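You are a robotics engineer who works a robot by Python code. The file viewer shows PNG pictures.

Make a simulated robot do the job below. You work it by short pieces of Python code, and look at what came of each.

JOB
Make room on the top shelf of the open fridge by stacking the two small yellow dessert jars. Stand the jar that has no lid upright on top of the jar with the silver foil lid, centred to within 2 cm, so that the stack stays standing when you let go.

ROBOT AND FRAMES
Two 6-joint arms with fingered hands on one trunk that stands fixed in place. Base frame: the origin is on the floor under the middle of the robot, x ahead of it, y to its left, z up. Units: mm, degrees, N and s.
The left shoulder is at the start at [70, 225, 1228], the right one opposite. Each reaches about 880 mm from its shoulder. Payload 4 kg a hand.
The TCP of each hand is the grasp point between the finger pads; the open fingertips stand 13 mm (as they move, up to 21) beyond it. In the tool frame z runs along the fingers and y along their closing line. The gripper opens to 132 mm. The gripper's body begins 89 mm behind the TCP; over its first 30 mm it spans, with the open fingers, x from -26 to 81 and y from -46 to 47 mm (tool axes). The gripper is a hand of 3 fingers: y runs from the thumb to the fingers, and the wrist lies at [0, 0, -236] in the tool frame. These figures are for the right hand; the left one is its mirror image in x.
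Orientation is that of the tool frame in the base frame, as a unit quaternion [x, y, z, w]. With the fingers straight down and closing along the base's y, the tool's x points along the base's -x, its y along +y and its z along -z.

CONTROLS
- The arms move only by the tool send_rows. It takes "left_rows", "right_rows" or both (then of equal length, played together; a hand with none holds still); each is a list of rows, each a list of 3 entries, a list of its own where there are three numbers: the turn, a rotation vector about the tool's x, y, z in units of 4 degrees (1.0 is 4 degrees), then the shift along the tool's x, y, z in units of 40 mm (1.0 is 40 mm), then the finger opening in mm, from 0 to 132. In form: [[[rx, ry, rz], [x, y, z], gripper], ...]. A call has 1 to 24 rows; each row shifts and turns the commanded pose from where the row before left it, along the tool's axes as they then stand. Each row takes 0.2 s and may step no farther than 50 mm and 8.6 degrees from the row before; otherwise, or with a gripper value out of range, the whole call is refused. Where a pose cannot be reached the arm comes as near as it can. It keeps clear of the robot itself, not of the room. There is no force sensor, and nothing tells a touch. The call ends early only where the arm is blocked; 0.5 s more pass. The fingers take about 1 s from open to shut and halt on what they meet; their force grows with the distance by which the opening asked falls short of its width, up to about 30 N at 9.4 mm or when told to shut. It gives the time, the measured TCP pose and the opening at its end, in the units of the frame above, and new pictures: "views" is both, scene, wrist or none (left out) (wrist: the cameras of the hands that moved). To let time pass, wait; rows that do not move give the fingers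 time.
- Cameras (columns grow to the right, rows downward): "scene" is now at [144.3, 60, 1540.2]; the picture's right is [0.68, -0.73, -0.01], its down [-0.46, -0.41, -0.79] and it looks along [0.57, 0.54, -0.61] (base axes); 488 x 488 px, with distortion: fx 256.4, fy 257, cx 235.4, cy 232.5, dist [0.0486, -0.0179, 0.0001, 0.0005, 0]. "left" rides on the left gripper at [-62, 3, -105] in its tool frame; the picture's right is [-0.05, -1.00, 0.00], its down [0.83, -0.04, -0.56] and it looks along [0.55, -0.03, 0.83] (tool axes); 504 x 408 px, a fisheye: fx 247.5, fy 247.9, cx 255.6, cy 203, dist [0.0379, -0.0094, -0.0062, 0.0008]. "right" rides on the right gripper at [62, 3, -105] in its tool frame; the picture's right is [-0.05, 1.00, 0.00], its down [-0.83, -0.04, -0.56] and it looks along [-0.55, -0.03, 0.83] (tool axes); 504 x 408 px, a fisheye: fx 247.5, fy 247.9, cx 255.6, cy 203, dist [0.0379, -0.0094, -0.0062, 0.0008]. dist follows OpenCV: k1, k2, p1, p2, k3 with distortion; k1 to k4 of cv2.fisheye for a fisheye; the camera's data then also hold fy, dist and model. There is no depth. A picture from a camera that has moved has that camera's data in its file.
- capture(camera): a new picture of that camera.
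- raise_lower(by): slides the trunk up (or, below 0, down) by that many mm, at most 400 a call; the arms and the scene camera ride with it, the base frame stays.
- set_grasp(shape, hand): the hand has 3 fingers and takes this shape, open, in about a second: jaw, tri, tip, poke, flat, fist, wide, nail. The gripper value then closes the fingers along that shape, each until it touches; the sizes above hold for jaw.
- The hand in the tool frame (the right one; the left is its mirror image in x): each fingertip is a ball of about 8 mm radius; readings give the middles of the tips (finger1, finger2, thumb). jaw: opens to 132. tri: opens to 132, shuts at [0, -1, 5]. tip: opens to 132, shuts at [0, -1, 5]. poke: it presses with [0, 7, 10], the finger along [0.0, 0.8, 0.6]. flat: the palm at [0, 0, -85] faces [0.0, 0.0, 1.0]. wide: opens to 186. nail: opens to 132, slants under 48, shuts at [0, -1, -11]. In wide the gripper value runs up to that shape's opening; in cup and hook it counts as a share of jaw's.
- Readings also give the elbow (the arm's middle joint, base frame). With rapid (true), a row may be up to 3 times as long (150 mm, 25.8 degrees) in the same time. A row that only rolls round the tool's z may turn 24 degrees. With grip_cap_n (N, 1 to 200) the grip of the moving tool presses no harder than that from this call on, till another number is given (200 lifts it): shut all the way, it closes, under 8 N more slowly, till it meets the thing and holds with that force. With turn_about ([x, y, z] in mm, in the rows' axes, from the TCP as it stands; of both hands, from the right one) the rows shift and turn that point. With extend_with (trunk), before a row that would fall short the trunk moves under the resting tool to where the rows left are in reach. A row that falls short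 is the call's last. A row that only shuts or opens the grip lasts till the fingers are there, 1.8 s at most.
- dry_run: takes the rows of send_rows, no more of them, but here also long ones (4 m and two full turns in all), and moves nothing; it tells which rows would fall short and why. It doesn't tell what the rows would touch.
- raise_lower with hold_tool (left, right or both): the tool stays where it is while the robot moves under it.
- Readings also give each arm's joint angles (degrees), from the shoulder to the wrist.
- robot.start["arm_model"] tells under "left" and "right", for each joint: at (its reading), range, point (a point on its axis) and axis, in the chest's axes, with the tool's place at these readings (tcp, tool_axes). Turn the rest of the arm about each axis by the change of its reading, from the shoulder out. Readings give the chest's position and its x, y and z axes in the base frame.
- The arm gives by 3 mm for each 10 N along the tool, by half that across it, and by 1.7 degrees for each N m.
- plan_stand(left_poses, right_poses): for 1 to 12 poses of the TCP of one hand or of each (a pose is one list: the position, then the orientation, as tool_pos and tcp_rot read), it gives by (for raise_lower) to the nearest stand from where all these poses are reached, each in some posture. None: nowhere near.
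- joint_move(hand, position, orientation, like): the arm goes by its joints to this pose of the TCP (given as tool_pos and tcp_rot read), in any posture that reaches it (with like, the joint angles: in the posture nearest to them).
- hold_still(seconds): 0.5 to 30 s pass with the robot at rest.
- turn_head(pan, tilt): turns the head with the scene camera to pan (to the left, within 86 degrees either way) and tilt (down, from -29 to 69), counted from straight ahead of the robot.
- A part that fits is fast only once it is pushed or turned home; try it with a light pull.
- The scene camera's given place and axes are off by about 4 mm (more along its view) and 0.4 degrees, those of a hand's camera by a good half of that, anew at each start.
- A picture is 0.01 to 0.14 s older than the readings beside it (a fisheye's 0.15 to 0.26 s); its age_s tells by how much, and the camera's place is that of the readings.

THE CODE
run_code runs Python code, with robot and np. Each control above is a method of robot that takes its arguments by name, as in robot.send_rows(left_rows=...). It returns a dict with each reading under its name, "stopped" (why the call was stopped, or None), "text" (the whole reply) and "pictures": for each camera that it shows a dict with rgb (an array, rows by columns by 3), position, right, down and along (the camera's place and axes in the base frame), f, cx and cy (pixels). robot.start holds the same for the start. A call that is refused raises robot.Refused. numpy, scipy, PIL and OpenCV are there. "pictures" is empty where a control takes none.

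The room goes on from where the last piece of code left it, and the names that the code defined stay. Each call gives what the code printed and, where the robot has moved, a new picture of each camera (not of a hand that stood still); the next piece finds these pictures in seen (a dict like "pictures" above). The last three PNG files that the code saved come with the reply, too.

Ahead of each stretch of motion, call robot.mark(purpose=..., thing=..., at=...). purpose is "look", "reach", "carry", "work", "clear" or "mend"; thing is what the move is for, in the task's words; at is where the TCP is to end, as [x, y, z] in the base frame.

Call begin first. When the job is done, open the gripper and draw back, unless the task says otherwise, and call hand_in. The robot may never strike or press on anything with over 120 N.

Request:
begin()

```text
The code runs in /workdir/runs/start0.
t: 0.0
left_tool_pos: [338.0, 424.8, 774.5]
left_tcp_rot: [-0.001, 1.0, 0.001, 0.002]
left_opening: 132.0
left_shape: jaw
left_fingertips: [[-12.0, 74.2, 4.9], [11.9, 74.1, 5.0], [-0.7, -75.5, 3.8]]
left_joint angles: [138.5, 88.2, 0.0, 118.1, 67.7, 52.6, -53.4]
left_elbow: [101.7, 548.4, 1214.2]
right_tool_pos: [433.1, -224.7, 810.2]
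right_tcp_rot: [0.0, 1.0, 0.0, -0.001]
right_opening: 132.1
right_shape: jaw
right_fingertips: [[11.7, 74.0, 5.1], [-12.5, 74.1, 4.8], [-0.5, -75.0, 4.0]]
right_joint angles: [121.4, 0.0, 0.0, 117.2, 0.0, -3.2, -90.0]
right_elbow: [363.2, -223.7, 1368.4]
trunk travel left (down, up): [-761.0, 79.0]
chest position: [23.4, 0.9, 1227.3]
chest axes: [[0.9998, 0.0, -0.019], [0.0, 1.0, -0.0001], [0.019, 0.0001, 0.9998]]
head pan, tilt: [42.9, 37.0]
at 0 s; pictures: scene, right, left
```

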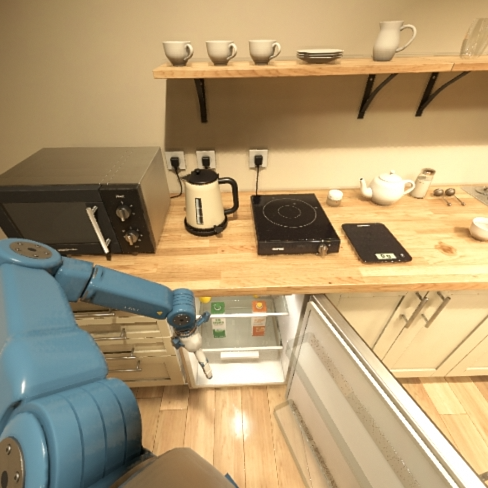

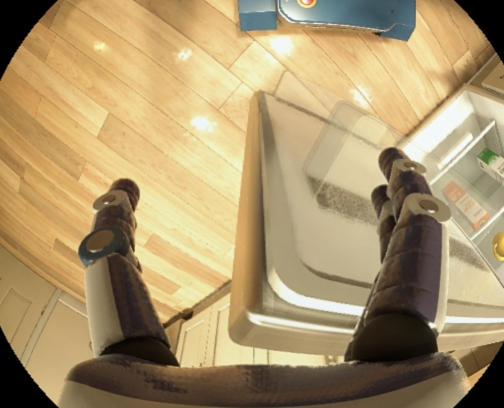

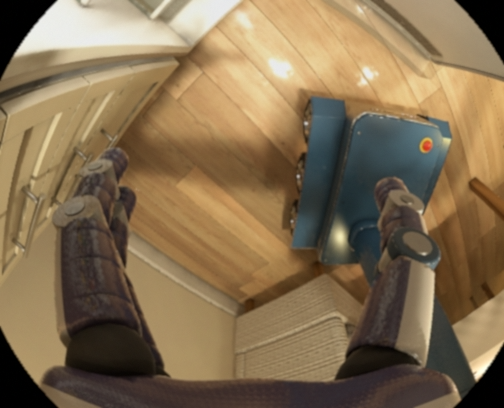

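```python
import json
from PIL import Image
s=robot.start
for k,v in s.items():
    if k!='pictures': print(k, v if k!='text' else '...')
for c,p in s['pictures'].items():
    print(c,{k:v for k,v in p.items() if k!='rgb'})
def save(p,name,box=None,scale=2):
    im=Image.fromarray(p['rgb'].astype('uint8'))
    if box: im=im.crop(box)
    im=im.resize((int(im.width*scale),int(im.height*scale)),Image.LANCZOS)
    im.save(name)
save(s['pictures']['scene'],'a.png',(130,240,380,440),4)
save(s['pictures']['right'],'b.png',None,2)
```

```text
stopped None
text ...
t 0.0
left_tool_pos [338.0, 424.8, 774.5]
left_tcp_rot [-0.001, 1.0, 0.001, 0.002]
left_opening 132.0
left_shape jaw
left_fingertips [[-12.0, 74.2, 4.9], [11.9, 74.1, 5.0], [-0.7, -75.5, 3.8]]
left_joint angles [138.5, 88.2, 0.0, 118.1, 67.7, 52.6, -53.4]
left_elbow [101.7, 548.4, 1214.2]
right_tool_pos [433.1, -224.7, 810.2]
right_tcp_rot [0.0, 1.0, 0.0, -0.001]
right_opening 132.1
right_shape jaw
right_fingertips [[11.7, 74.0, 5.1], [-12.5, 74.1, 4.8], [-0.5, -75.0, 4.0]]
right_joint angles [121.4, 0.0, 0.0, 117.2, 0.0, -3.2, -90.0]
right_elbow [363.2, -223.7, 1368.4]
trunk travel left (down, up) [-761.0, 79.0]
chest position [23.4, 0.9, 1227.3]
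chest axes [[0.9998, 0.0, -0.019], [0.0, 1.0, -0.0001], [0.019, 0.0001, 0.9998]]
head pan, tilt [42.9, 37.0]
arm_model {'left': {'at': [138.45, 88.23, 0.0, 118.12, 67.68, 52.55, -53.37], 'range': [[-66.0, 170.0], [-23.0, 147.0], [0.0, 0.0], [2.0, 144.0], [-164.0, 164.0], [-115.0, 115.0], [-172.0, 172.0]], 'point': [[46.6, 154.9, 1.4], [46.6, 224.9, 1.4], [48.6, 321.6, 3.6], [75.9, 547.3, -10.5], [154.4, 525.9, -78.3], [297.2, 424.2, -204.3], [299.4, 424.4, -259.2]], 'axis': [[0.0, -1.0, -0.0001], [-0.7609, 0.0, 0.6489], [0.0, 0.0, 0.0], [-0.6486, 0.031, -0.7605], [-0.6616, 0.471, 0.5835], [0.5944, 0.8038, 0.0251], [-0.0394, -0.0021, 0.9992]], 'slides': [False, False, False, False, False, False, False], 'tcp': [306.5, 424.8, -440.4], 'tool_axes': [[-0.9992, -0.0022, -0.0394], [-0.0022, 1.0, 0.002], [0.0394, 0.0021, -0.9992]]}, 'right': {'at': [121.39, 0.0, 0.0, 117.17, 0.0, -3.2, -90.0], 'range': [[-66.0, 170.0], [-23.0, 147.0], [0.0, 0.0], [2.0, 144.0], [-164.0, 164.0], [-115.0, 115.0], [-172.0, 172.0]], 'point': [[46.6, -155.1, 1.3], [46.6, -225.1, 1.3], [128.3, -225.1, 53.3], [334.9, -225.1, 149.2], [374.1, -225.1, 50.9], [394.1, -225.1, -164.1], [396.1, -225.1, -219.0]], 'axis': [[0.0, -1.0, -0.0001], [0.537, 0.0001, -0.8436], [0.0, 0.0, 0.0], [0.0, 1.0, 0.0001], [0.0925, 0.0001, -0.9957], [0.0001, -1.0, -0.0001], [0.0368, 0.0001, -0.9993]], 'slides': [False, False, False, False, False, False, False], 'tcp': [402.8, -225.1, -400.3], 'tool_axes': [[-0.9993, -0.0001, -0.0368], [-0.0001, 1.0, 0.0001], [0.0368, 0.0001, -0.9993]]}}
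scene {'position': array([ 144.3,   60. , 1540.2]), 'right': array([ 0.6808, -0.7324, -0.0129]), 'down': array([-0.4555, -0.4095, -0.7905]), 'along': array([ 0.5737,  0.544 , -0.6123]), 'f': 256.4, 'cx': 235.4, 'cy': 232.5, 'fy': 257.0, 'dist': array([ 0.0486, -0.0179,  0.0001,  0.0005,  0.    ]), 'model': 'radial', 'age_s': 0.09}
right {'position': array([ 372. , -220.6,  915.5]), 'right': array([ 5.300e-02,  9.986e-01, -1.000e-04]), 'down': array([ 0.832 , -0.0441,  0.5529]), 'along': array([ 0.5522, -0.0294, -0.8332]), 'f': 247.5, 'cx': 255.6, 'cy': 203.0, 'fy': 247.9, 'dist': array([ 0.0379, -0.0094, -0.0062,  0.0008]), 'model': 'fisheye', 'age_s': 0.203}
left {'position': array([398.8, 426.8, 879.2]), 'right': array([ 0.0528, -0.9986, -0.002 ]), 'down': array([-0.831 , -0.0451,  0.5546]), 'along': array([-0.5538, -0.0276, -0.8321]), 'f': 247.5, 'cx': 255.6, 'cy': 203.0, 'fy': 247.9, 'dist': array([ 0.0379, -0.0094, -0.0062,  0.0008]), 'model': 'fisheye', 'age_s': 0.229}
at 0 s; pictures: a.png, b.png
```

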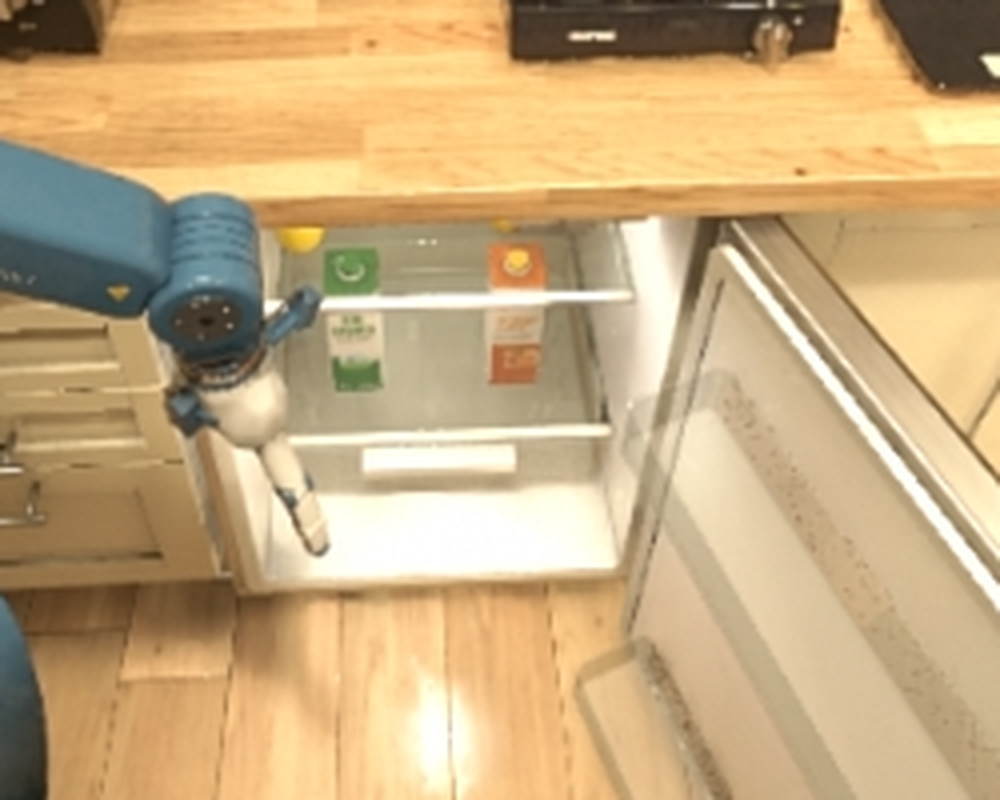

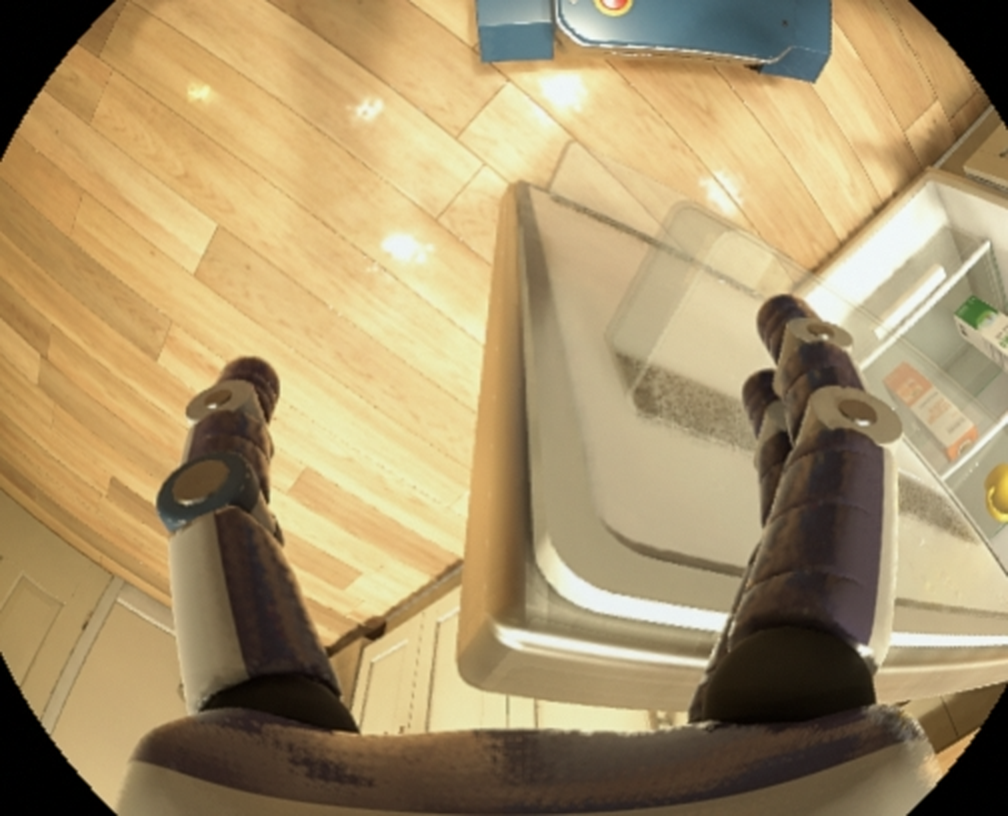

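```python
import cv2
from scipy.spatial.transform import Rotation as Rot
np.set_printoptions(precision=1,suppress=True)
def Kmat(p): return np.array([[p['f'],0,p['cx']],[0,p.get('fy',p['f']),p['cy']],[0,0,1.]])
def Rcam(p): return np.array([p['right'],p['down'],p['along']],float).T
def ray(p,u,v):
    pt=np.array([[[u,v]]],float)
    if p['model']=='fisheye':
        x=(u-p['cx'])/p['f']; y=(v-p['cy'])/p['fy']; td=np.hypot(x,y); k=p['dist']
        th=td
        for _ in range(30):
            f=th*(1+k[0]*th**2+k[1]*th**4+k[2]*th**6+k[3]*th**8)-td
            df=1+3*k[0]*th**2+5*k[1]*th**4+7*k[2]*th**6+9*k[3]*th**8
            th-=f/df
        d=np.array([np.sin(th)*x/td,np.sin(th)*y/td,np.cos(th)]) if td>1e-9 else np.array([0,0,1.])
    else:
        n=cv2.undistortPoints(pt,Kmat(p),np.array(p['dist'],float))[0,0]
        d=np.array([n[0],n[1],1.]); d/=np.linalg.norm(d)
    return np.array(p['position'],float),Rcam(p)@d
def proj(p,P):
    P=np.atleast_2d(np.array(P,float)); c=(P-np.array(p['position']))@Rcam(p)
    k=p['dist']
    if p['model']=='fisheye':
        r=np.hypot(c[:,0],c[:,1]); th=np.arctan2(r,c[:,2])
        td=th*(1+k[0]*th**2+k[1]*th**4+k[2]*th**6+k[3]*th**8)
        x=c[:,0]/np.maximum(r,1e-9)*td; y=c[:,1]/np.maximum(r,1e-9)*td
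    else:
        a=c[:,0]/c[:,2]; b=c[:,1]/c[:,2]; r2=a*a+b*b
        g=1+k[0]*r2+k[1]*r2**2+k[4]*r2**3
        x=a*g+2*k[2]*a*b+k[3]*(r2+2*a*a); y=b*g+k[2]*(r2+2*b*b)+2*k[3]*a*b
    return np.c_[p['f']*x+p['cx'],p['fy']*y+p['cy']]
def onz(p,u,v,z):
    o,d=ray(p,u,v); return o+d*(z-o[2])/d[2]
def tri(*obs):
    A=np.zeros((3,3));b=np.zeros(3); rs=[ray(*o) for o in obs]
    for o,d in rs:
        M=np.eye(3)-np.outer(d,d);A+=M;b+=M@o
    P=np.linalg.solve(A,b)
    return P,[round(float(np.linalg.norm(np.cross(P-o,d))),1) for o,d in rs]
S0=s['pictures']['scene'];R0=s['pictures']['right'];L0=s['pictures']['left']
for n,(u,v,z) in dict(fl=(190,388,0),fr=(286,385,0),cl=(192,296,900),cr=(480,288,900),cl2=(192,289,900),cr2=(480,281,900),doortop_h=(312,295,820),doortop_e=(488,480,820)).items():
    print(n,onz(S0,u,v,z))
print('fridge bottom left corner', tri((S0,190,387),(R0,466,84)))
print('milk top', tri((S0,218,306),(R0,487,155)))
print('juice cap', tri((S0,259.2,305.5),(R0,476,225)))
print('yellow', tri((S0,255.5,294.5),(R0,503,245)))
for uv in [(259,91),(232,338),(250,322),(500,322),(503,348),(240,343)]:
    print(uv,ray(R0,*uv)[1]*100,onz(R0,*uv,0),onz(R0,*uv,800))
save(s['pictures']['scene'],'a.png',None,2)
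save(s['pictures']['right'],'b.png',(380,40,504,340),4)
save(s['pictures']['left'],'c.png',None,2)
```

```text
fl [406.1 669.8   0. ]
fr [773.6 292.9   0. ]
cl [420.2 510.9 900. ]
cr [1042.7 -118.1  900. ]
cl2 [437.8 532.3 900. ]
cr2 [1077.1 -114.   900. ]
doortop_h [738.3 263.4 820. ]
doortop_e [ 566.1 -224.2  820. ]
fridge bottom left corner (array([400.2, 652.8,  51.2]), [0.4, 0.5])
milk top (array([738.7, 828.5, 155.2]), [58.5, 58.5])
juice cap (array([839.9, 548.4, 404.8]), [6.1, 6.1])
yellow (array([794.1, 534.9, 554.5]), [13.4, 13.4])
(259, 91) [ 13.7   0.6 -99. ] [ 499.  -215.2    0. ] [ 388.  -219.9  800. ]
(232, 338) [ 89.3 -13.7 -42.8] [2281.8 -514.2    0. ] [ 612.9 -257.6  800. ]
(250, 322) [ 87.1  -6.8 -48.7] [2009.5 -348.3    0. ] [ 578.6 -236.7  800. ]
(500, 322) [ 62.5  75.8 -18.5] [3458.8 3523.4    0. ] [761.4 251.8 800. ]
(503, 348) [ 65.6  74.8 -10. ] [6353.1 6597.8    0. ] [1126.6  639.6  800. ]
(240, 343) [ 90.5 -10.7 -41.2] [2382.1 -458.9    0. ] [ 625.6 -250.7  800. ]
at 0 s; pictures: a.png, b.png, c.png
```

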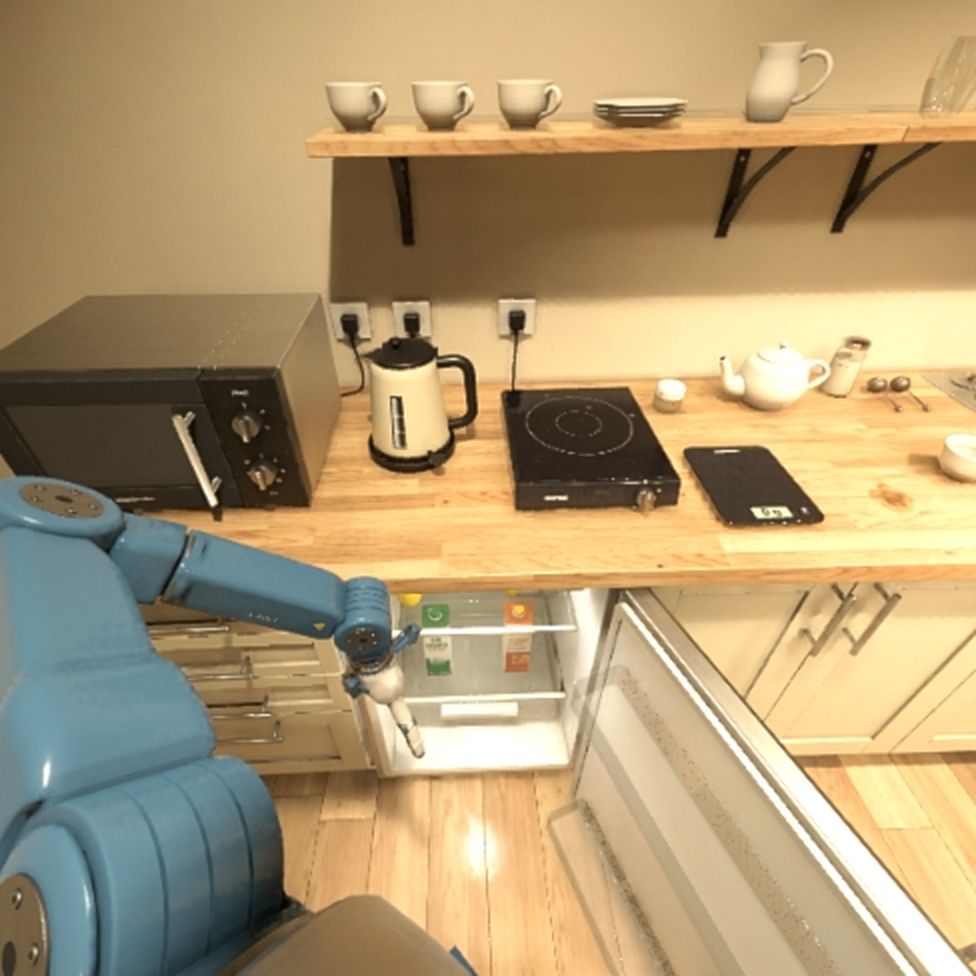

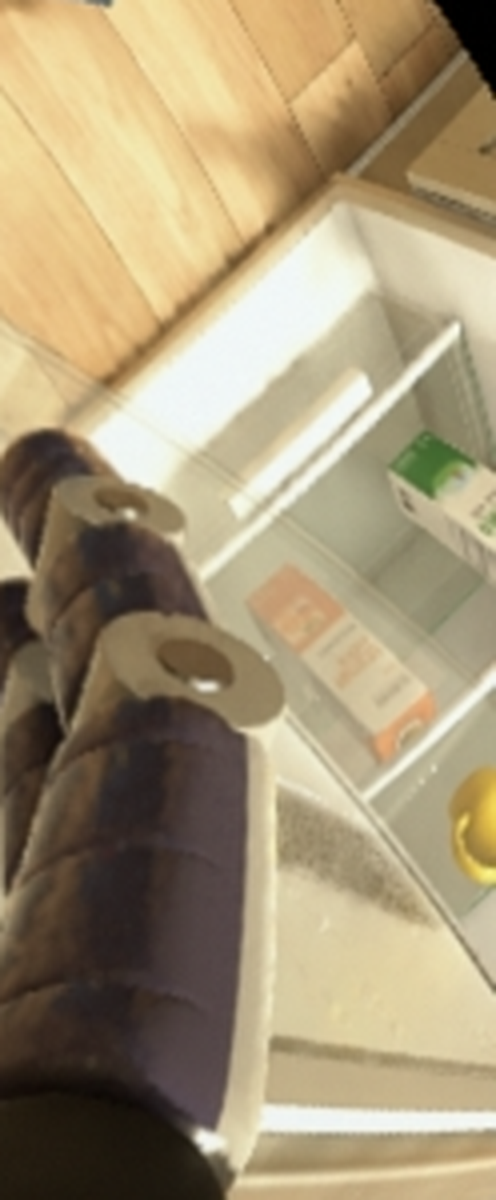

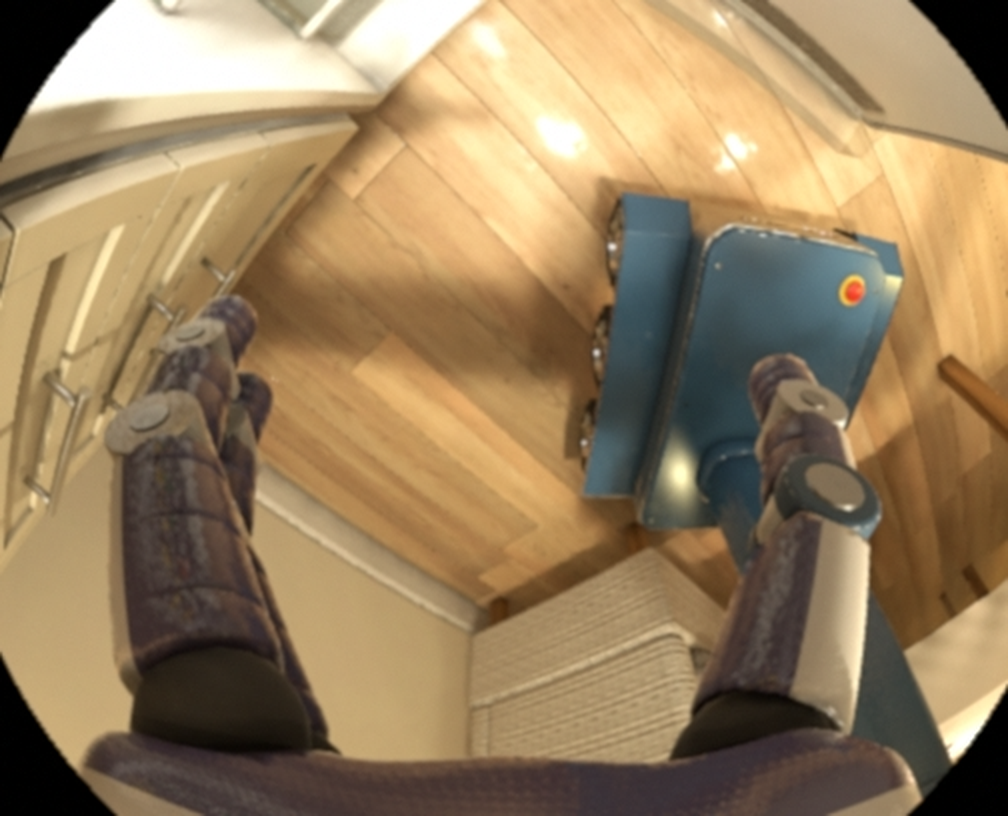

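```python
N=np.array([1,1,0])/np.sqrt(2);T=np.array([-1,1,0])/np.sqrt(2);Z=np.array([0,0,1.])
def F(P): P=np.array(P,float); return np.stack([P@N,P@T,P@Z],-1)
def B(n,t,z): return n*N+t*T+z*Z
def line_nz(obs):
    # edge parallel to T: intersect in n-z plane
    A=[];b=[]
    for o in obs:
        p,d=ray(*o); p=F(p);d=F(d); nn=np.array([-d[2],d[0]]);nn/=np.linalg.norm(nn)
        A.append(nn);b.append(nn@p[[0,2]])
    return np.linalg.lstsq(np.array(A),np.array(b),rcond=None)[0]
print('top shelf edge',line_nz([(S0,250,314.5),(R0,380+440/4,40+735/4)]))
print('low shelf edge',line_nz([(S0,250,348.5),(R0,380+330/4,40+450/4)]))
print('milk bottom',[F(x) if i==0 else x for i,x in enumerate(tri((S0,130+382/4,240+388/4),(R0,380+390/4,40+465/4)))])
print('juice bottom',[F(x) if i==0 else x for i,x in enumerate(tri((S0,130+490/4,240+382/4),(R0,380+290/4,40+565/4)))])
print('base corner',tri((L0,312,98),(R0,415,30)))
print('base button',tri((L0,426,145),(R0,306,0)))
print('door bottom corner',tri((L0,436,62),(R0,259,91)))
for uv in [(287,70),(275,95),(340,100),(303,170),(318,205)]:
    print(uv,[onz(R0,*uv,z)[:2] for z in (100,200,400,600,700)])
save(S0,'a.png',(250,280,488,488),4)
save(R0,'b.png',(220,0,504,360),3)
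save(L0,'c.png',(250,0,504,280),3)
```

```text
top shelf edge [847.8 517.4]
low shelf edge [855.4 205.3]
milk bottom [array([914.9, -16.2, 223.1]), [0.6, 0.6]]
juice bottom [array([ 921.5, -166.9,  219.3]), [2.1, 2.1]]
base corner (array([275.8, 265.1, 186.4]), [19.0, 19.0])
base button (array([227.7, -92.3, 266. ]), [1.2, 1.2])
door bottom corner (array([ 493.2, -215.5,   59.7]), [2.5, 2.5])
(287, 70) [array([ 419.8, -124.8]), array([ 413.9, -136.6]), array([ 402.2, -160.1]), array([ 390.5, -183.6]), array([ 384.6, -195.3])]
(275, 95) [array([ 500.4, -165.1]), array([ 484.7, -171.9]), array([ 453.2, -185.5]), array([ 421.7, -199.1]), array([ 405.9, -205.9])]
(340, 100) [array([517.2,  52.9]), array([499.4,  19.3]), array([463.8, -47.7]), array([ 428.2, -114.8]), array([ 410.4, -148.3])]
(303, 170) [array([776.1, -67.1]), array([726.5, -85.9]), array([ 627.4, -123.5]), array([ 528.3, -161.2]), array([ 478.8, -180. ])]
(318, 205) [array([935.6,   2.6]), array([866.4, -24.7]), array([728.2, -79.5]), array([ 590. , -134.2]), array([ 520.9, -161.6])]
at 0 s; pictures: a.png, b.png, c.png
```

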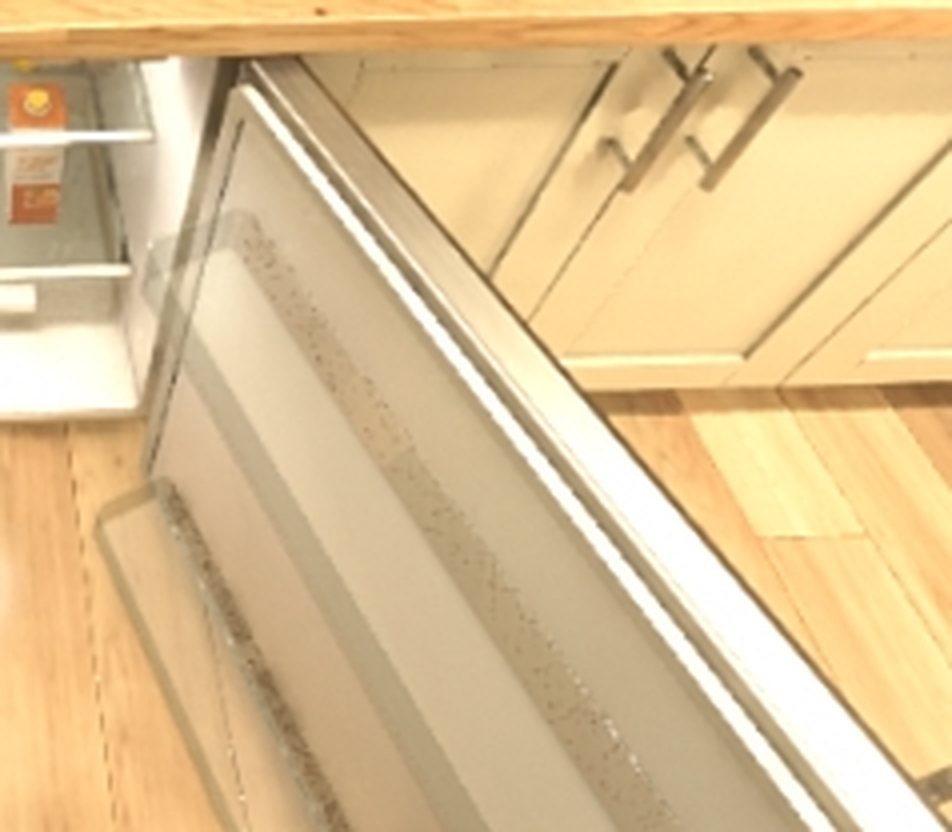

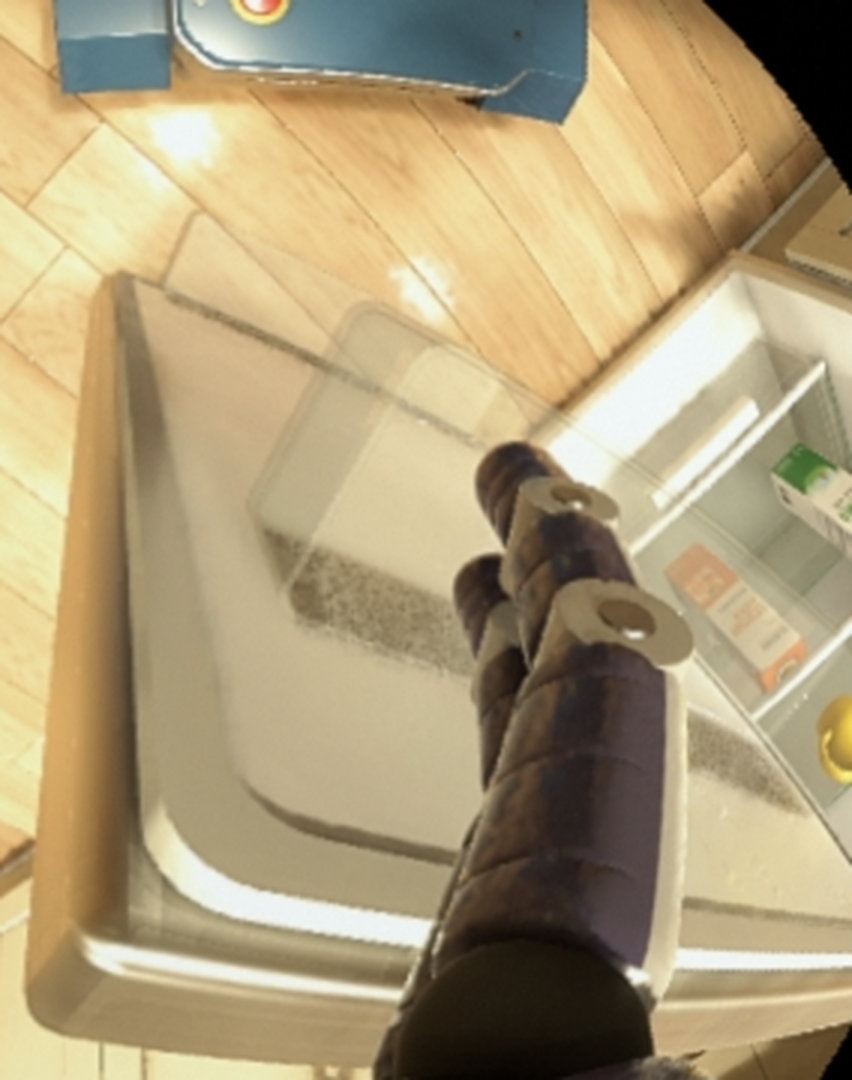

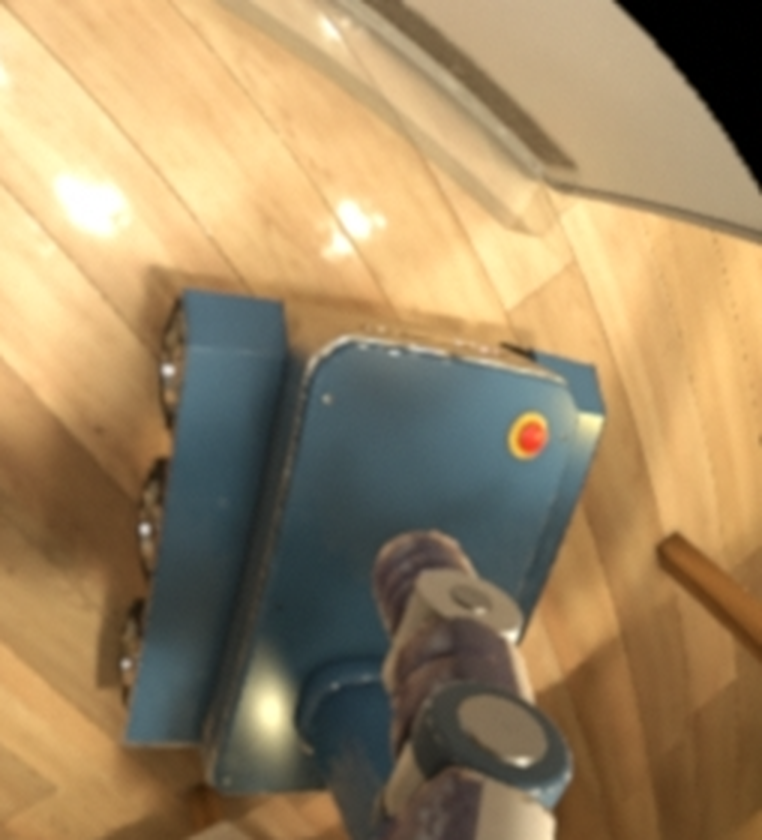

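```python
from scipy.optimize import least_squares
AM=s['arm_model']
def fk(arm,q,chest_p,chest_ax):
    m=AM[arm]; Rm=np.eye(3); tm=np.zeros(3); pts=[]
    for i in range(7):
        p=np.array(m['point'][i]); a=np.array(m['axis'][i])
        pts.append(Rm@p+tm)
        if np.linalg.norm(a)<0.5: continue
        Ri=Rot.from_rotvec(a/np.linalg.norm(a)*np.radians(q[i]-m['at'][i])).as_matrix()
        tm=tm+Rm@(p-Ri@p); Rm=Rm@Ri
    tcp=Rm@np.array(m['tcp'])+tm; Rt=Rm@np.array(m['tool_axes']).T
    C=np.array(chest_ax).T; cp=np.array(chest_p)
    return C@tcp+cp, C@Rt, np.array(pts)@C.T+cp
def ik(arm,P,Rt,q0,cp,ca):
    idx=[0,1,3,4,5,6]; rg=np.array(AM[arm]['range'])[idx]
    def res(x):
        q=np.zeros(7);q[idx]=x; p,R,_=fk(arm,q,cp,ca)
        return np.r_[p-P,200*Rot.from_matrix(R@Rt.T).as_rotvec()]
    r=least_squares(res,np.clip(np.array(q0)[idx],rg[:,0]+.01,rg[:,1]-.01),bounds=(rg[:,0],rg[:,1]))
    q=np.zeros(7);q[idx]=r.x; return q,np.linalg.norm(r.fun)
def Rtool(yaw,pitch):
    # yaw from base x (deg), pitch down (deg); camera side up
    z=np.array([np.cos(np.radians(yaw))*np.cos(np.radians(pitch)),np.sin(np.radians(yaw))*np.cos(np.radians(pitch)),-np.sin(np.radians(pitch))])
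    y=np.array([-np.sin(np.radians(yaw)),np.cos(np.radians(yaw)),0]); return np.c_[np.cross(y,z),y,z]
print('left jar front base',F(onz(S0,205,302.5,522)),'right',F(onz(S0,255.5,297.5,522)))
print('shelf ends',F(onz(S0,130+635/4,240+296/4,520)),F(onz(S0,130+270/4,240+303/4,520)))
print('table leg',onz(L0,471,183,0))
ca=s['chest axes'];cp0=np.array(s['chest position'])
for dz in (-300,-400,-500):
  cp=cp0+[0,0,dz]
  for pitch in (15,25):
    for yaw in (45,35):
      q=s['left_joint angles']
      for P in [(620,-60,620),(760,-150,580),(950,-180,555),(950,-180,640),(915,70,640)]:
        q,e=ik('left',B(*P),Rtool(yaw,pitch),q,cp,ca); _,_,pts=fk('left',q,cp,ca)
        print(dz,pitch,yaw,P,q.round(0),round(e,1),'elbow',F(pts[3]).round(0))
```

```text
left jar front base [920.2  71.  522. ] right [ 938.1 -173.4  522. ]
shelf ends [ 841.3 -316.1  520. ] [850.6 101.3 520. ]
table leg [   0.5 -724.1   -0. ]
-300 15 45 (620, -60, 620) [107.   3.   0. 125.  41.  89. 101.] 0.0 elbow [ 445. -102.  993.]
-300 15 45 (760, -150, 580) [99.  7.  0. 87. 41. 67. 82.] 0.0 elbow [464. -89. 947.]
-300 15 45 (950, -180, 555) [67. 15.  0. 11. 67. 28. 41.] 20.6 elbow [461. -27. 778.]
-300 15 45 (950, -180, 640) [69. 14.  0.  2. 86. 30. 19.] 8.5 elbow [464. -34. 789.]
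-300 15 45 (915, 70, 640) [54. 31.  0.  2. 46. 34. 68.] 102.2 elbow [472.  82. 741.]
-300 15 35 (620, -60, 620) [106.  15.   0. 128.  21.  97.  94.] 0.0 elbow [486. -48. 986.]
-300 15 35 (760, -150, 580) [100.  13.   0.  92.  24.  69.  85.] 0.0 elbow [482. -63. 952.]
-300 15 35 (950, -180, 555) [66. 17.  0. 11. 47. 22. 58.] 9.3 elbow [466. -13. 774.]
-300 15 35 (950, -180, 640) [68. 17.  0.  2. 74. 20. 29.] 22.7 elbow [470. -18. 785.]
-300 15 35 (915, 70, 640) [ 50.  42.   0.   2. -17.  37. 130.] 98.7 elbow [477. 146. 749.]
-300 25 45 (620, -60, 620) [115.   7.   0. 128.  37.  78.  96.] 0.0 elbow [ 452.  -75. 1035.]
-300 25 45 (760, -150, 580) [105.   9.   0.  91.  42.  56.  78.] 0.0 elbow [468. -78. 980.]
-300 25 45 (950, -180, 555) [70. 15.  0. 11. 90. 23. 18.] 15.7 elbow [469. -29. 794.]
-300 25 45 (950, -180, 640) [ 73.  15.   0.   2. 114.  29.  -8.] 9.5 elbow [473. -36. 809.]
-300 25 45 (915, 70, 640) [ 71.  34.   0.   2. 146.  26. -42.] 108.8 elbow [509.  66. 813.]
-300 25 35 (620, -60, 620) [115.  21.   0. 132.  18.  85.  87.] 0.0 elbow [ 492.  -12. 1028.]
-300 25 35 (760, -150, 580) [106.  15.   0.  95.  25.  57.  81.] 0.0 elbow [485. -49. 986.]
-300 25 35 (950, -180, 555) [69. 18.  0. 11. 78. 14. 26.] 4.6 elbow [475. -16. 791.]
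-300 25 35 (950, -180, 640) [ 73.  18.   0.   2. 123.  19. -21.] 22.9 elbow [480. -21. 808.]
-300 25 35 (915, 70, 640) [ 65.  47.   0.   2.  82. -32.  22.] 104.1 elbow [508. 148. 807.]
-400 15 45 (620, -60, 620) [127.   5.   0. 137.  41.  84.  95.] 0.0 elbow [421. -65. 999.]
-400 15 45 (760, -150, 580) [116.   9.   0. 101.  41.  66.  77.] 0.0 elbow [456. -68. 940.]
-400 15 45 (950, -180, 555) [89. 15.  0. 37. 56. 35. 48.] 0.0 elbow [489. -49. 790.]
-400 15 45 (950, -180, 640) [104.  17.   0.  52.  54.  36.  45.] 0.0 elbow [492. -41. 873.]
-400 15 45 (915, 70, 640) [135.  61.   0.  90.   5.  48.  48.] 0.0 elbow [502. 216. 916.]
-400 15 35 (620, -60, 620) [128.  24.   0. 141.  18.  94.  80.] 0.0 elbow [480.  28. 985.]
-400 15 35 (760, -150, 580) [118.  16.   0. 105.  24.  67.  78.] 0.0 elbow [477. -30. 944.]
-400 15 35 (950, -180, 555) [93. 20.  0. 47. 30. 32. 67.] 0.0 elbow [501. -29. 814.]
-400 15 35 (950, -180, 640) [108.  21.   0.  59.  31.  32.  61.] 0.0 elbow [501. -15. 890.]
-400 15 35 (915, 70, 640) [142.  72.   0.  89.  -9.  38.  43.] 0.0 elbow [485. 269. 886.]
-400 25 45 (620, -60, 620) [136.  10.   0. 139.  39.  72.  86.] 0.0 elbow [ 421.  -19. 1036.]
-400 25 45 (760, -150, 580) [122.  11.   0. 102.  45.  54.  71.] 0.0 elbow [454. -49. 968.]
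-400 25 45 (950, -180, 555) [93. 16.  0. 37. 76. 27. 28.] 0.0 elbow [493. -45. 811.]
-400 25 45 (950, -180, 640) [107.  18.   0.  49.  76.  28.  23.] 0.0 elbow [492. -36. 887.]
-400 25 45 (915, 70, 640) [141.  62.   0.  88.  22.  39.  31.] 0.0 elbow [495. 227. 926.]
-400 25 35 (620, -60, 620) [138.  32.   0. 142.  21.  80.  69.] 0.0 elbow [ 474.   86. 1012.]
-400 25 35 (760, -150, 580) [124.  18.   0. 106.  27.  54.  72.] 0.0 elbow [473. -10. 972.]
-400 25 35 (950, -180, 555) [97. 20.  0. 46. 46. 20. 50.] 0.0 elbow [503. -25. 835.]
-400 25 35 (950, -180, 640) [110.  22.   0.  56.  53.  20.  38.] 0.0 elbow [500. -11. 904.]
-400 25 35 (915, 70, 640) [148.  73.   0.  88.  15.  29.  19.] 0.0 elbow [481. 274. 894.]
-500 15 45 (620, -60, 620) [150.   6.   0. 144.  44.  74.  82.] 0.8 elbow [363.   3. 992.]
-500 15 45 (760, -150, 580) [132.  10.   0. 108.  44.  62.  68.] 0.0 elbow [430. -30. 919.]
-500 15 45 (950, -180, 555) [106.  17.   0.  53.  55.  36.  44.] 0.0 elbow [491. -38. 785.]
-500 15 45 (950, -180, 640) [117.  18.   0.  58.  61.  35.  34.] 0.0 elbow [482. -24. 841.]
-500 15 45 (915, 70, 640) [158.  70.   0.  94.  17.  47.  19.] 0.0 elbow [473. 274. 820.]
-500 15 35 (620, -60, 620) [151.  22.   0. 144.  30.  80.  69.] 20.2 elbow [417.  77. 974.]
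-500 15 35 (760, -150, 580) [135.  19.   0. 113.  27.  62.  68.] 0.0 elbow [452.  18. 921.]
-500 15 35 (950, -180, 555) [110.  22.   0.  60.  31.  32.  59.] 0.0 elbow [500. -12. 802.]
-500 15 35 (950, -180, 640) [121.  23.   0.  64.  39.  28.  47.] 0.0 elbow [488.   7. 856.]
-500 15 35 (915, 70, 640) [170.  84.   0.  93.  17.  38.  -3.] 7.1 elbow [461. 312. 754.]
-500 25 45 (620, -60, 620) [159.  12.   0. 143.  49.  62.  69.] 0.0 elbow [ 357.   60. 1011.]
-500 25 45 (760, -150, 580) [137.  12.   0. 107.  52.  50.  58.] 0.0 elbow [424.  -9. 939.]
-500 25 45 (950, -180, 555) [109.  18.   0.  50.  78.  29.  21.] 0.0 elbow [491. -33. 797.]
-500 25 45 (950, -180, 640) [118.  18.   0.  52.  88.  30.   7.] 0.0 elbow [481. -21. 846.]
-500 25 45 (915, 70, 640) [159.  66.   0.  90.  39.  42.   4.] 0.0 elbow [470. 265. 841.]
-500 25 35 (620, -60, 620) [163.  33.   0. 144.  38.  67.  51.] 12.3 elbow [409. 159. 978.]
-500 25 35 (760, -150, 580) [140.  21.   0. 112.  35.  49.  59.] 0.0 elbow [443.  38. 940.]
-500 25 35 (950, -180, 555) [112.  22.   0.  57.  55.  20.  35.] 0.0 elbow [498.  -8. 814.]
-500 25 35 (950, -180, 640) [122.  22.   0.  59.  74.  20.  13.] 0.0 elbow [486.   8. 862.]
-500 25 35 (915, 70, 640) [170.  78.   0.  90.  41.  36. -19.] 2.1 elbow [461. 304. 789.]
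at 0 s; pictures: none, as the robot has not moved
```

```python
from scipy.spatial.transform import Slerp
from scipy.interpolate import CubicSpline
def pose(r,arm): return np.array(r[arm+'_tool_pos'],float),Rot.from_quat(r[arm+'_tcp_rot']).as_matrix()
def rows_from(P0,R0_,poses,grips):
    rows=[];P=np.array(P0,float);R=np.array(R0_)
    for (Pn,Rn),g in zip(poses,grips):
        sh=R.T@(Pn-P)/40; rv=np.degrees(Rot.from_matrix(R.T@Rn).as_rotvec())/4
        rows.append([[float(x) for x in rv],[float(x) for x in sh],float(g)]);P,R=Pn,Rn
    return rows
def ease(n,a=0.25,b=0.25):
    u=(np.arange(n)+.5)/n; v=np.minimum(1,np.minimum(u/a if a else 1,(1-u)/b if b else 1)); v=np.maximum(v,.2)
    return np.cumsum(v)/v.sum()
def line(P0,Ra,P1,Rb,n,a=.25,b=.25):
    sl=Slerp([0,1],Rot.from_matrix([Ra,Rb]))
    return [(P0+(P1-P0)*u,sl(min(u,1)).as_matrix()) for u in ease(n,a,b)]
def show(r):
    for k in ('stopped','t','left_tool_pos','left_tcp_rot','left_opening','left_joint angles','right_tool_pos','chest position'):
        print(k,r.get(k))
    print('F left',F(r['left_tool_pos']))
P,R=pose(s,'right');P1=np.array([335,-255,830.])
robot.mark(purpose='clear',thing='open fridge door',at=P1.tolist())
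r=robot.send_rows(right_rows=rows_from(P,R,line(P,R,P1,R,4),[132]*4)); show(r)
robot.mark(purpose='reach',thing='dessert jar that has no lid',at=[338,425,375])
r=robot.raise_lower(by=-400); show(r); print(r['text'])
S1=robot.capture(camera='scene')['pictures']['scene']
save(S1,'a.png',(150,160,330,300),6)
```

```text
stopped None
t 1.1
left_tool_pos [338.4, 425.1, 774.0]
left_tcp_rot [-0.002, 1.0, 0.005, -0.002]
left_opening 132.0
left_joint angles [134.0, 80.6, 0.0, 117.8, 69.9, 46.2, -49.6]
right_tool_pos [403.8, -234.3, 818.7]
chest position [24.6, 0.7, 1226.8]
F left [539.9  61.3 774. ]
stopped None
t 6.4
left_tool_pos [336.3, 425.8, 375.7]
left_tcp_rot [-0.001, 1.0, 0.0, 0.001]
left_opening 132.0
left_joint angles [132.4, 77.2, 0.0, 117.0, 71.7, 42.6, -48.9]
right_tool_pos [402.2, -235.0, 417.7]
chest position [16.2, -0.6, 827.5]
F left [538.9  63.3 375.7]
t: 6.4
left_tool_pos: [336.3, 425.8, 375.7]
left_tcp_rot: [-0.001, 1.0, 0.0, 0.001]
left_opening: 132.0
left_shape: jaw
left_fingertips: [[-12.0, 74.2, 4.9], [11.9, 74.1, 5.0], [-0.7, -75.5, 3.8]]
left_joint angles: [132.4, 77.2, 0.0, 117.0, 71.7, 42.6, -48.9]
left_elbow: [143.9, 541.4, 857.4]
right_tool_pos: [402.2, -235.0, 417.7]
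right_tcp_rot: [0.0, 1.0, 0.003, -0.011]
right_opening: 132.1
right_shape: jaw
right_fingertips: [[11.7, 74.0, 5.1], [-12.5, 74.1, 4.8], [-0.5, -75.0, 4.0]]
right_joint angles: [123.0, 3.6, 0.0, 121.5, -45.9, -2.2, -47.1]
right_elbow: [357.7, -247.7, 977.0]
trunk travel left (down, up): [-361.0, 479.0]
chest position: [16.2, -0.6, 827.5]
chest axes: [[0.9998, 0.0, -0.0192], [0.0, 1.0, -0.0001], [0.0192, 0.0001, 0.9998]]
head pan, tilt: [42.9, 37.0]
at 6 s; pictures: scene, right, left, a.png
```

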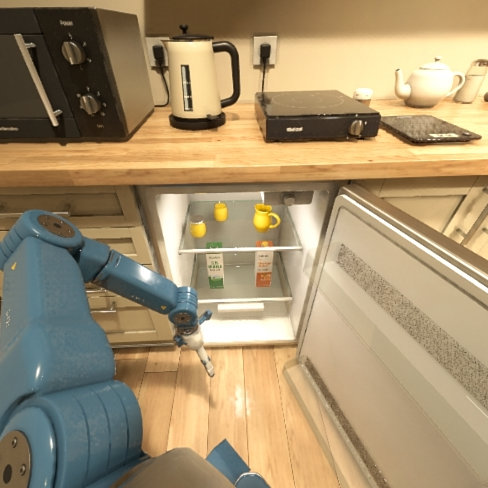

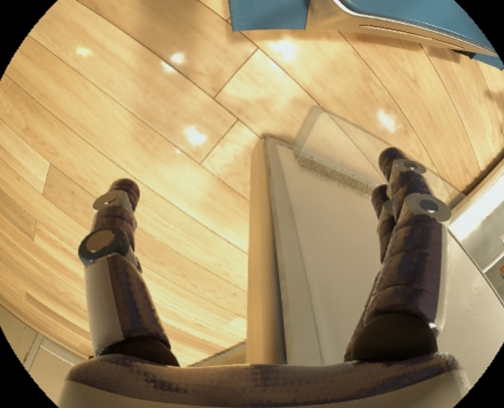

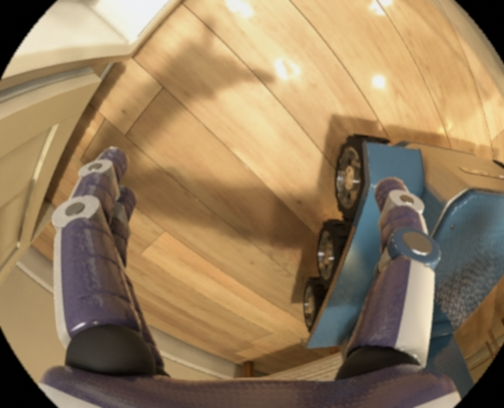

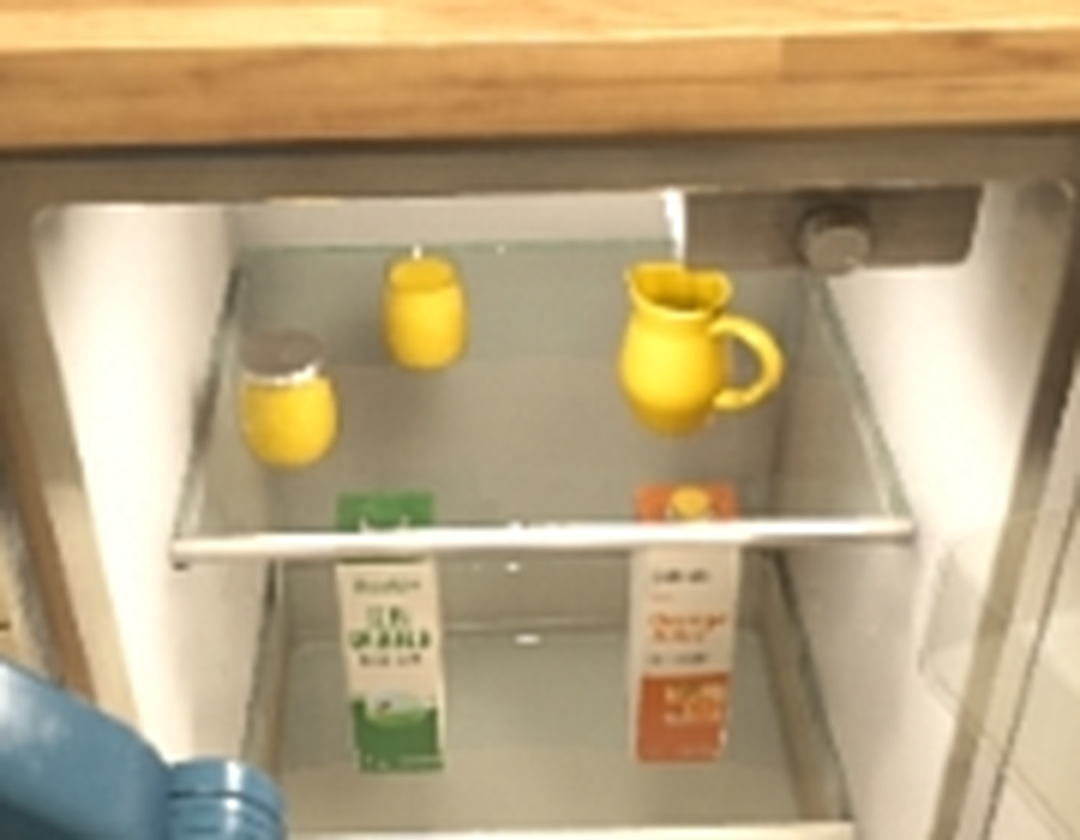

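```python
R1=seen['right'];L1=seen['left']
print({k:v for k,v in S1.items() if k!='rgb'})
print('door corner before',onz(R0,259,91,58),'after',onz(R1,266,135,58))
def c6(x,y): return 150+(x+.5)/6-.5,160+(y+.5)/6-.5
print('top shelf edge',line_nz([(S0,250,314.2),(R0,380+440/4,40+735/4),(S1,*c6(600,535))]))
print('shelf right end',F(tri((S0,130+633/4-.5,240+295/4-.5),(S1,*c6(912,527)))[0]))
print('milk',F(tri((S0,130+382/4-.4,240+388/4-.4),(S1,*c6(441,768)))[0]))
for z in (515,522,530):
  for n,uv in dict(shl=(172,548),shr=(912,527),shbl=(240,247),foil_front=(292,467),open_front=(427,370),jug_front=(675,436)).items():
    print(z,n,F(onz(S1,*c6(*uv),z)))
def onn(p,u,v,n):
    o,d=ray(p,u,v); return o+d*(n-o@N)/(d@N)
for n,uv in dict(tl=(35,212),tr=(1070,183),tm=(500,195)).items(): print(n,F(onn(S1,*c6(*uv),745)))
print('counter',line_nz([(S0,250,295),(S1,*c6(600,137))]),line_nz([(S0,250,287.5),(S1,*c6(600,38))]))
save(S1,'a.png',(182,192,242,244),16)
```

```text
{'position': array([ 136.3,   59.9, 1141.1]), 'right': array([ 0.7, -0.7, -0. ]), 'down': array([-0.5, -0.4, -0.8]), 'along': array([ 0.6,  0.5, -0.6]), 'f': 256.4, 'cx': 235.4, 'cy': 232.5, 'fy': 257.0, 'dist': array([ 0., -0.,  0.,  0.,  0.]), 'model': 'radial', 'age_s': 0.087}
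door corner before [ 491.  -215.6   58. ] after [ 483.8 -216.5   58. ]
top shelf edge [849.6 515.1]
shelf right end [ 852.8 -316.7  508.3]
milk [916.5 -14.2 223.9]
515 shl [848.2 137.4 515. ]
515 shr [ 844.4 -315.3  515. ]
515 shbl [1204.   133.2  515. ]
515 foil_front [923.2  70.4 515. ]
515 open_front [1027.5  -16.3  515. ]
515 jug_front [ 942.6 -181.6  515. ]
522 shl [840.2 135.3 522. ]
522 shr [ 836.5 -312.4  522. ]
522 shbl [1192.1  131.1  522. ]
522 foil_front [914.4  69.  522. ]
522 open_front [1017.5  -16.8  522. ]
522 jug_front [ 933.7 -180.2  522. ]
530 shl [831.2 132.8 530. ]
530 shr [ 827.5 -309.   530. ]
530 shbl [1178.5  128.7  530. ]
530 foil_front [904.4  67.5 530. ]
530 open_front [1006.2  -17.2  530. ]
530 jug_front [ 923.4 -178.5  530. ]
tl [745.  139.7 805.3]
tr [ 745.  -319.4  804.2]
tm [745.  -65.2 807.4]
counter [679.7 867.2] [675.3 909.2]
at 6 s; pictures: a.png
```

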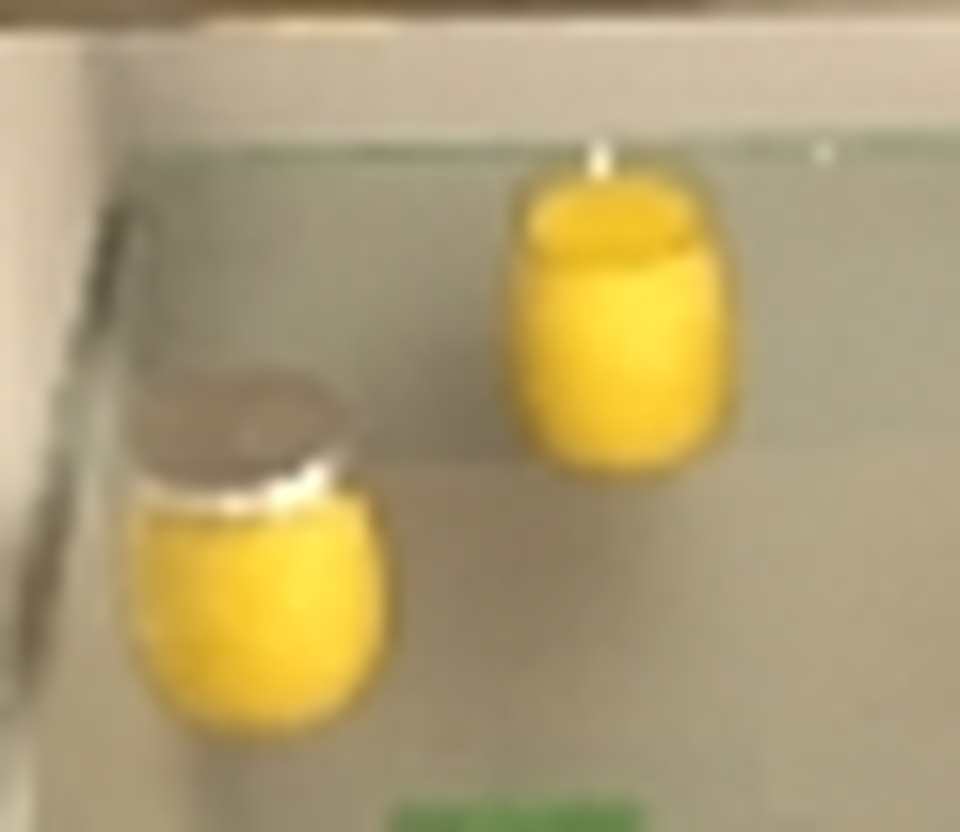

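```python
rL=r
ca=r['chest axes'];cp1=np.array(r['chest position'])
def c16(x,y): return 182+(x+.5)/16-.5,192+(y+.5)/16-.5
for z in (515,520):
  for h in (70,75,80):
    print(z,h,'foil top',F(onz(S1,*c16(238,430),z+h)),'open top',F(onz(S1,*c16(612,215),z+h)))
print('foil',F(onz(S1,*c16(122,430),592)),F(onz(S1,*c16(352,420),592)),F(onz(S1,*c16(128,590),555)),F(onz(S1,*c16(392,590),555)))
print('open',F(onz(S1,*c16(510,340),555)),F(onz(S1,*c16(738,340),555)))
for dz in (0,-150,-180,-210):
  cp=cp1+[0,0,dz]
  q=r['left_joint angles']
  for P,yaw,pitch in [((780,-30,640),48,15),((1042,-17,562),48,15),((1042,-17,650),48,15),((940,68,645),65,15),((820,10,660),65,15)]:
        q,e=ik('left',B(*P),Rtool(yaw,pitch),np.array(q)+[0,0,0,10,0,0,0],cp,ca); _,_,pts=fk('left',q,cp,ca)
        print(dz,P,q.round(0),round(e,1),'elbow',F(pts[3]).round(0))
  q,e=ik('right',*pose(r,'right'),[130,3,0,125,-10,-15,-80],cp,ca); print('  right',q,e)
def pq(P,R): return list(map(float,P))+list(map(float,Rot.from_matrix(R).as_quat()))
print(robot.plan_stand(left_poses=[pq(B(1042,-17,562),Rtool(48,15)),pq(B(940,68,645),Rtool(65,15))])['text'])
save(S1,'a.png',(150,275,240,385),8)
```

```text
515 70 foil top [951.9  72.6 585. ] open top [1044.1  -15.6  585. ]
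515 75 foil top [944.6  71.4 590. ] open top [1036.   -15.9  590. ]
515 80 foil top [937.3  70.3 595. ] open top [1027.8  -16.3  595. ]
520 70 foil top [944.6  71.4 590. ] open top [1036.   -15.9  590. ]
520 75 foil top [937.3  70.3 595. ] open top [1027.8  -16.3  595. ]
520 80 foil top [930.   69.2 600. ] open top [1019.7  -16.6  600. ]
foil [943.2  98.3 592. ] [944.4  44.4 592. ] [929.9 100.1 555. ] [926.5  37.  555. ]
open [1033.1   12.2  555. ] [1029.8  -46.9  555. ]
0 (780, -30, 640) [132.  37.   0. 113.  24.  72.  62.] 0.0 elbow [490. 103. 978.]
0 (1042, -17, 562) [75. 31.  0. 11. 68. 15. 35.] 16.6 elbow [504.  46. 728.]
0 (1042, -17, 650) [92. 32.  0. 24. 65. 17. 29.] 0.0 elbow [518.  41. 806.]
0 (940, 68, 645) [118.  39.   0.  73.  42.  52.  49.] 0.0 elbow [513.  93. 920.]
0 (820, 10, 660) [130.  32.   0. 101.  45.  70.  58.] 0.0 elbow [486.  74. 981.]
  right [121.1   3.    0.  116.9 -13.   -5.5 -79.6] 1.9782226060152997e-13
-150 (780, -30, 640) [159.  42.   0. 118.  36.  67.  37.] 0.0 elbow [437. 188. 890.]
-150 (1042, -17, 562) [104.  33.   0.  34.  64.  19.  24.] 0.0 elbow [518.  49. 713.]
-150 (1042, -17, 650) [114.  33.   0.  35.  82.  20.   0.] 0.0 elbow [511.  58. 760.]
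-150 (940, 68, 645) [140.  42.   0.  77.  50.  53.  26.] 0.0 elbow [480. 141. 843.]
-150 (820, 10, 660) [152.  34.   0. 103.  53.  69.  36.] 0.0 elbow [437. 135. 901.]
  right [148.2   3.8   0.  125.7  -7.2 -23.9 -85.3] 2.878784681045436e-12
-180 (780, -30, 640) [163.  42.   0. 117.  40.  65.  33.] 0.0 elbow [424. 196. 870.]
-180 (1042, -17, 562) [108.  34.   0.  35.  68.  19.  17.] 0.0 elbow [516.  53. 703.]
-180 (1042, -17, 650) [116.  33.   0.  33.  91.  20. -11.] 0.0 elbow [509.  58. 740.]
-180 (940, 68, 645) [143.  41.   0.  76.  53.  52.  22.] 0.0 elbow [473. 145. 824.]
-180 (820, 10, 660) [156.  33.   0. 102.  56.  68.  32.] 0.0 elbow [426. 141. 881.]
  right [153.2   3.8   0.  125.8  -6.4 -28.7 -86. ] 1.4072522675211752e-13
-210 (780, -30, 640) [167.  40.   0. 116.  44.  63.  28.] 0.0 elbow [410. 201. 852.]
-210 (1042, -17, 562) [112.  34.   0.  36.  74.  19.   9.] 0.0 elbow [514.  56. 689.]
-210 (1042, -17, 650) [117.  33.   0.  29. 103.  22. -23.] 0.0 elbow [507.  56. 714.]
-210 (940, 68, 645) [146.  40.   0.  75.  56.  52.  17.] 0.0 elbow [466. 147. 804.]
-210 (820, 10, 660) [159.  32.   0. 101.  59.  67.  27.] 0.0 elbow [415. 146. 861.]
  right [158.    3.8   0.  125.5  -5.7 -33.9 -86.6] 2.41128103936793e-13
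by: None
at 6 s; pictures: scene, a.png
```

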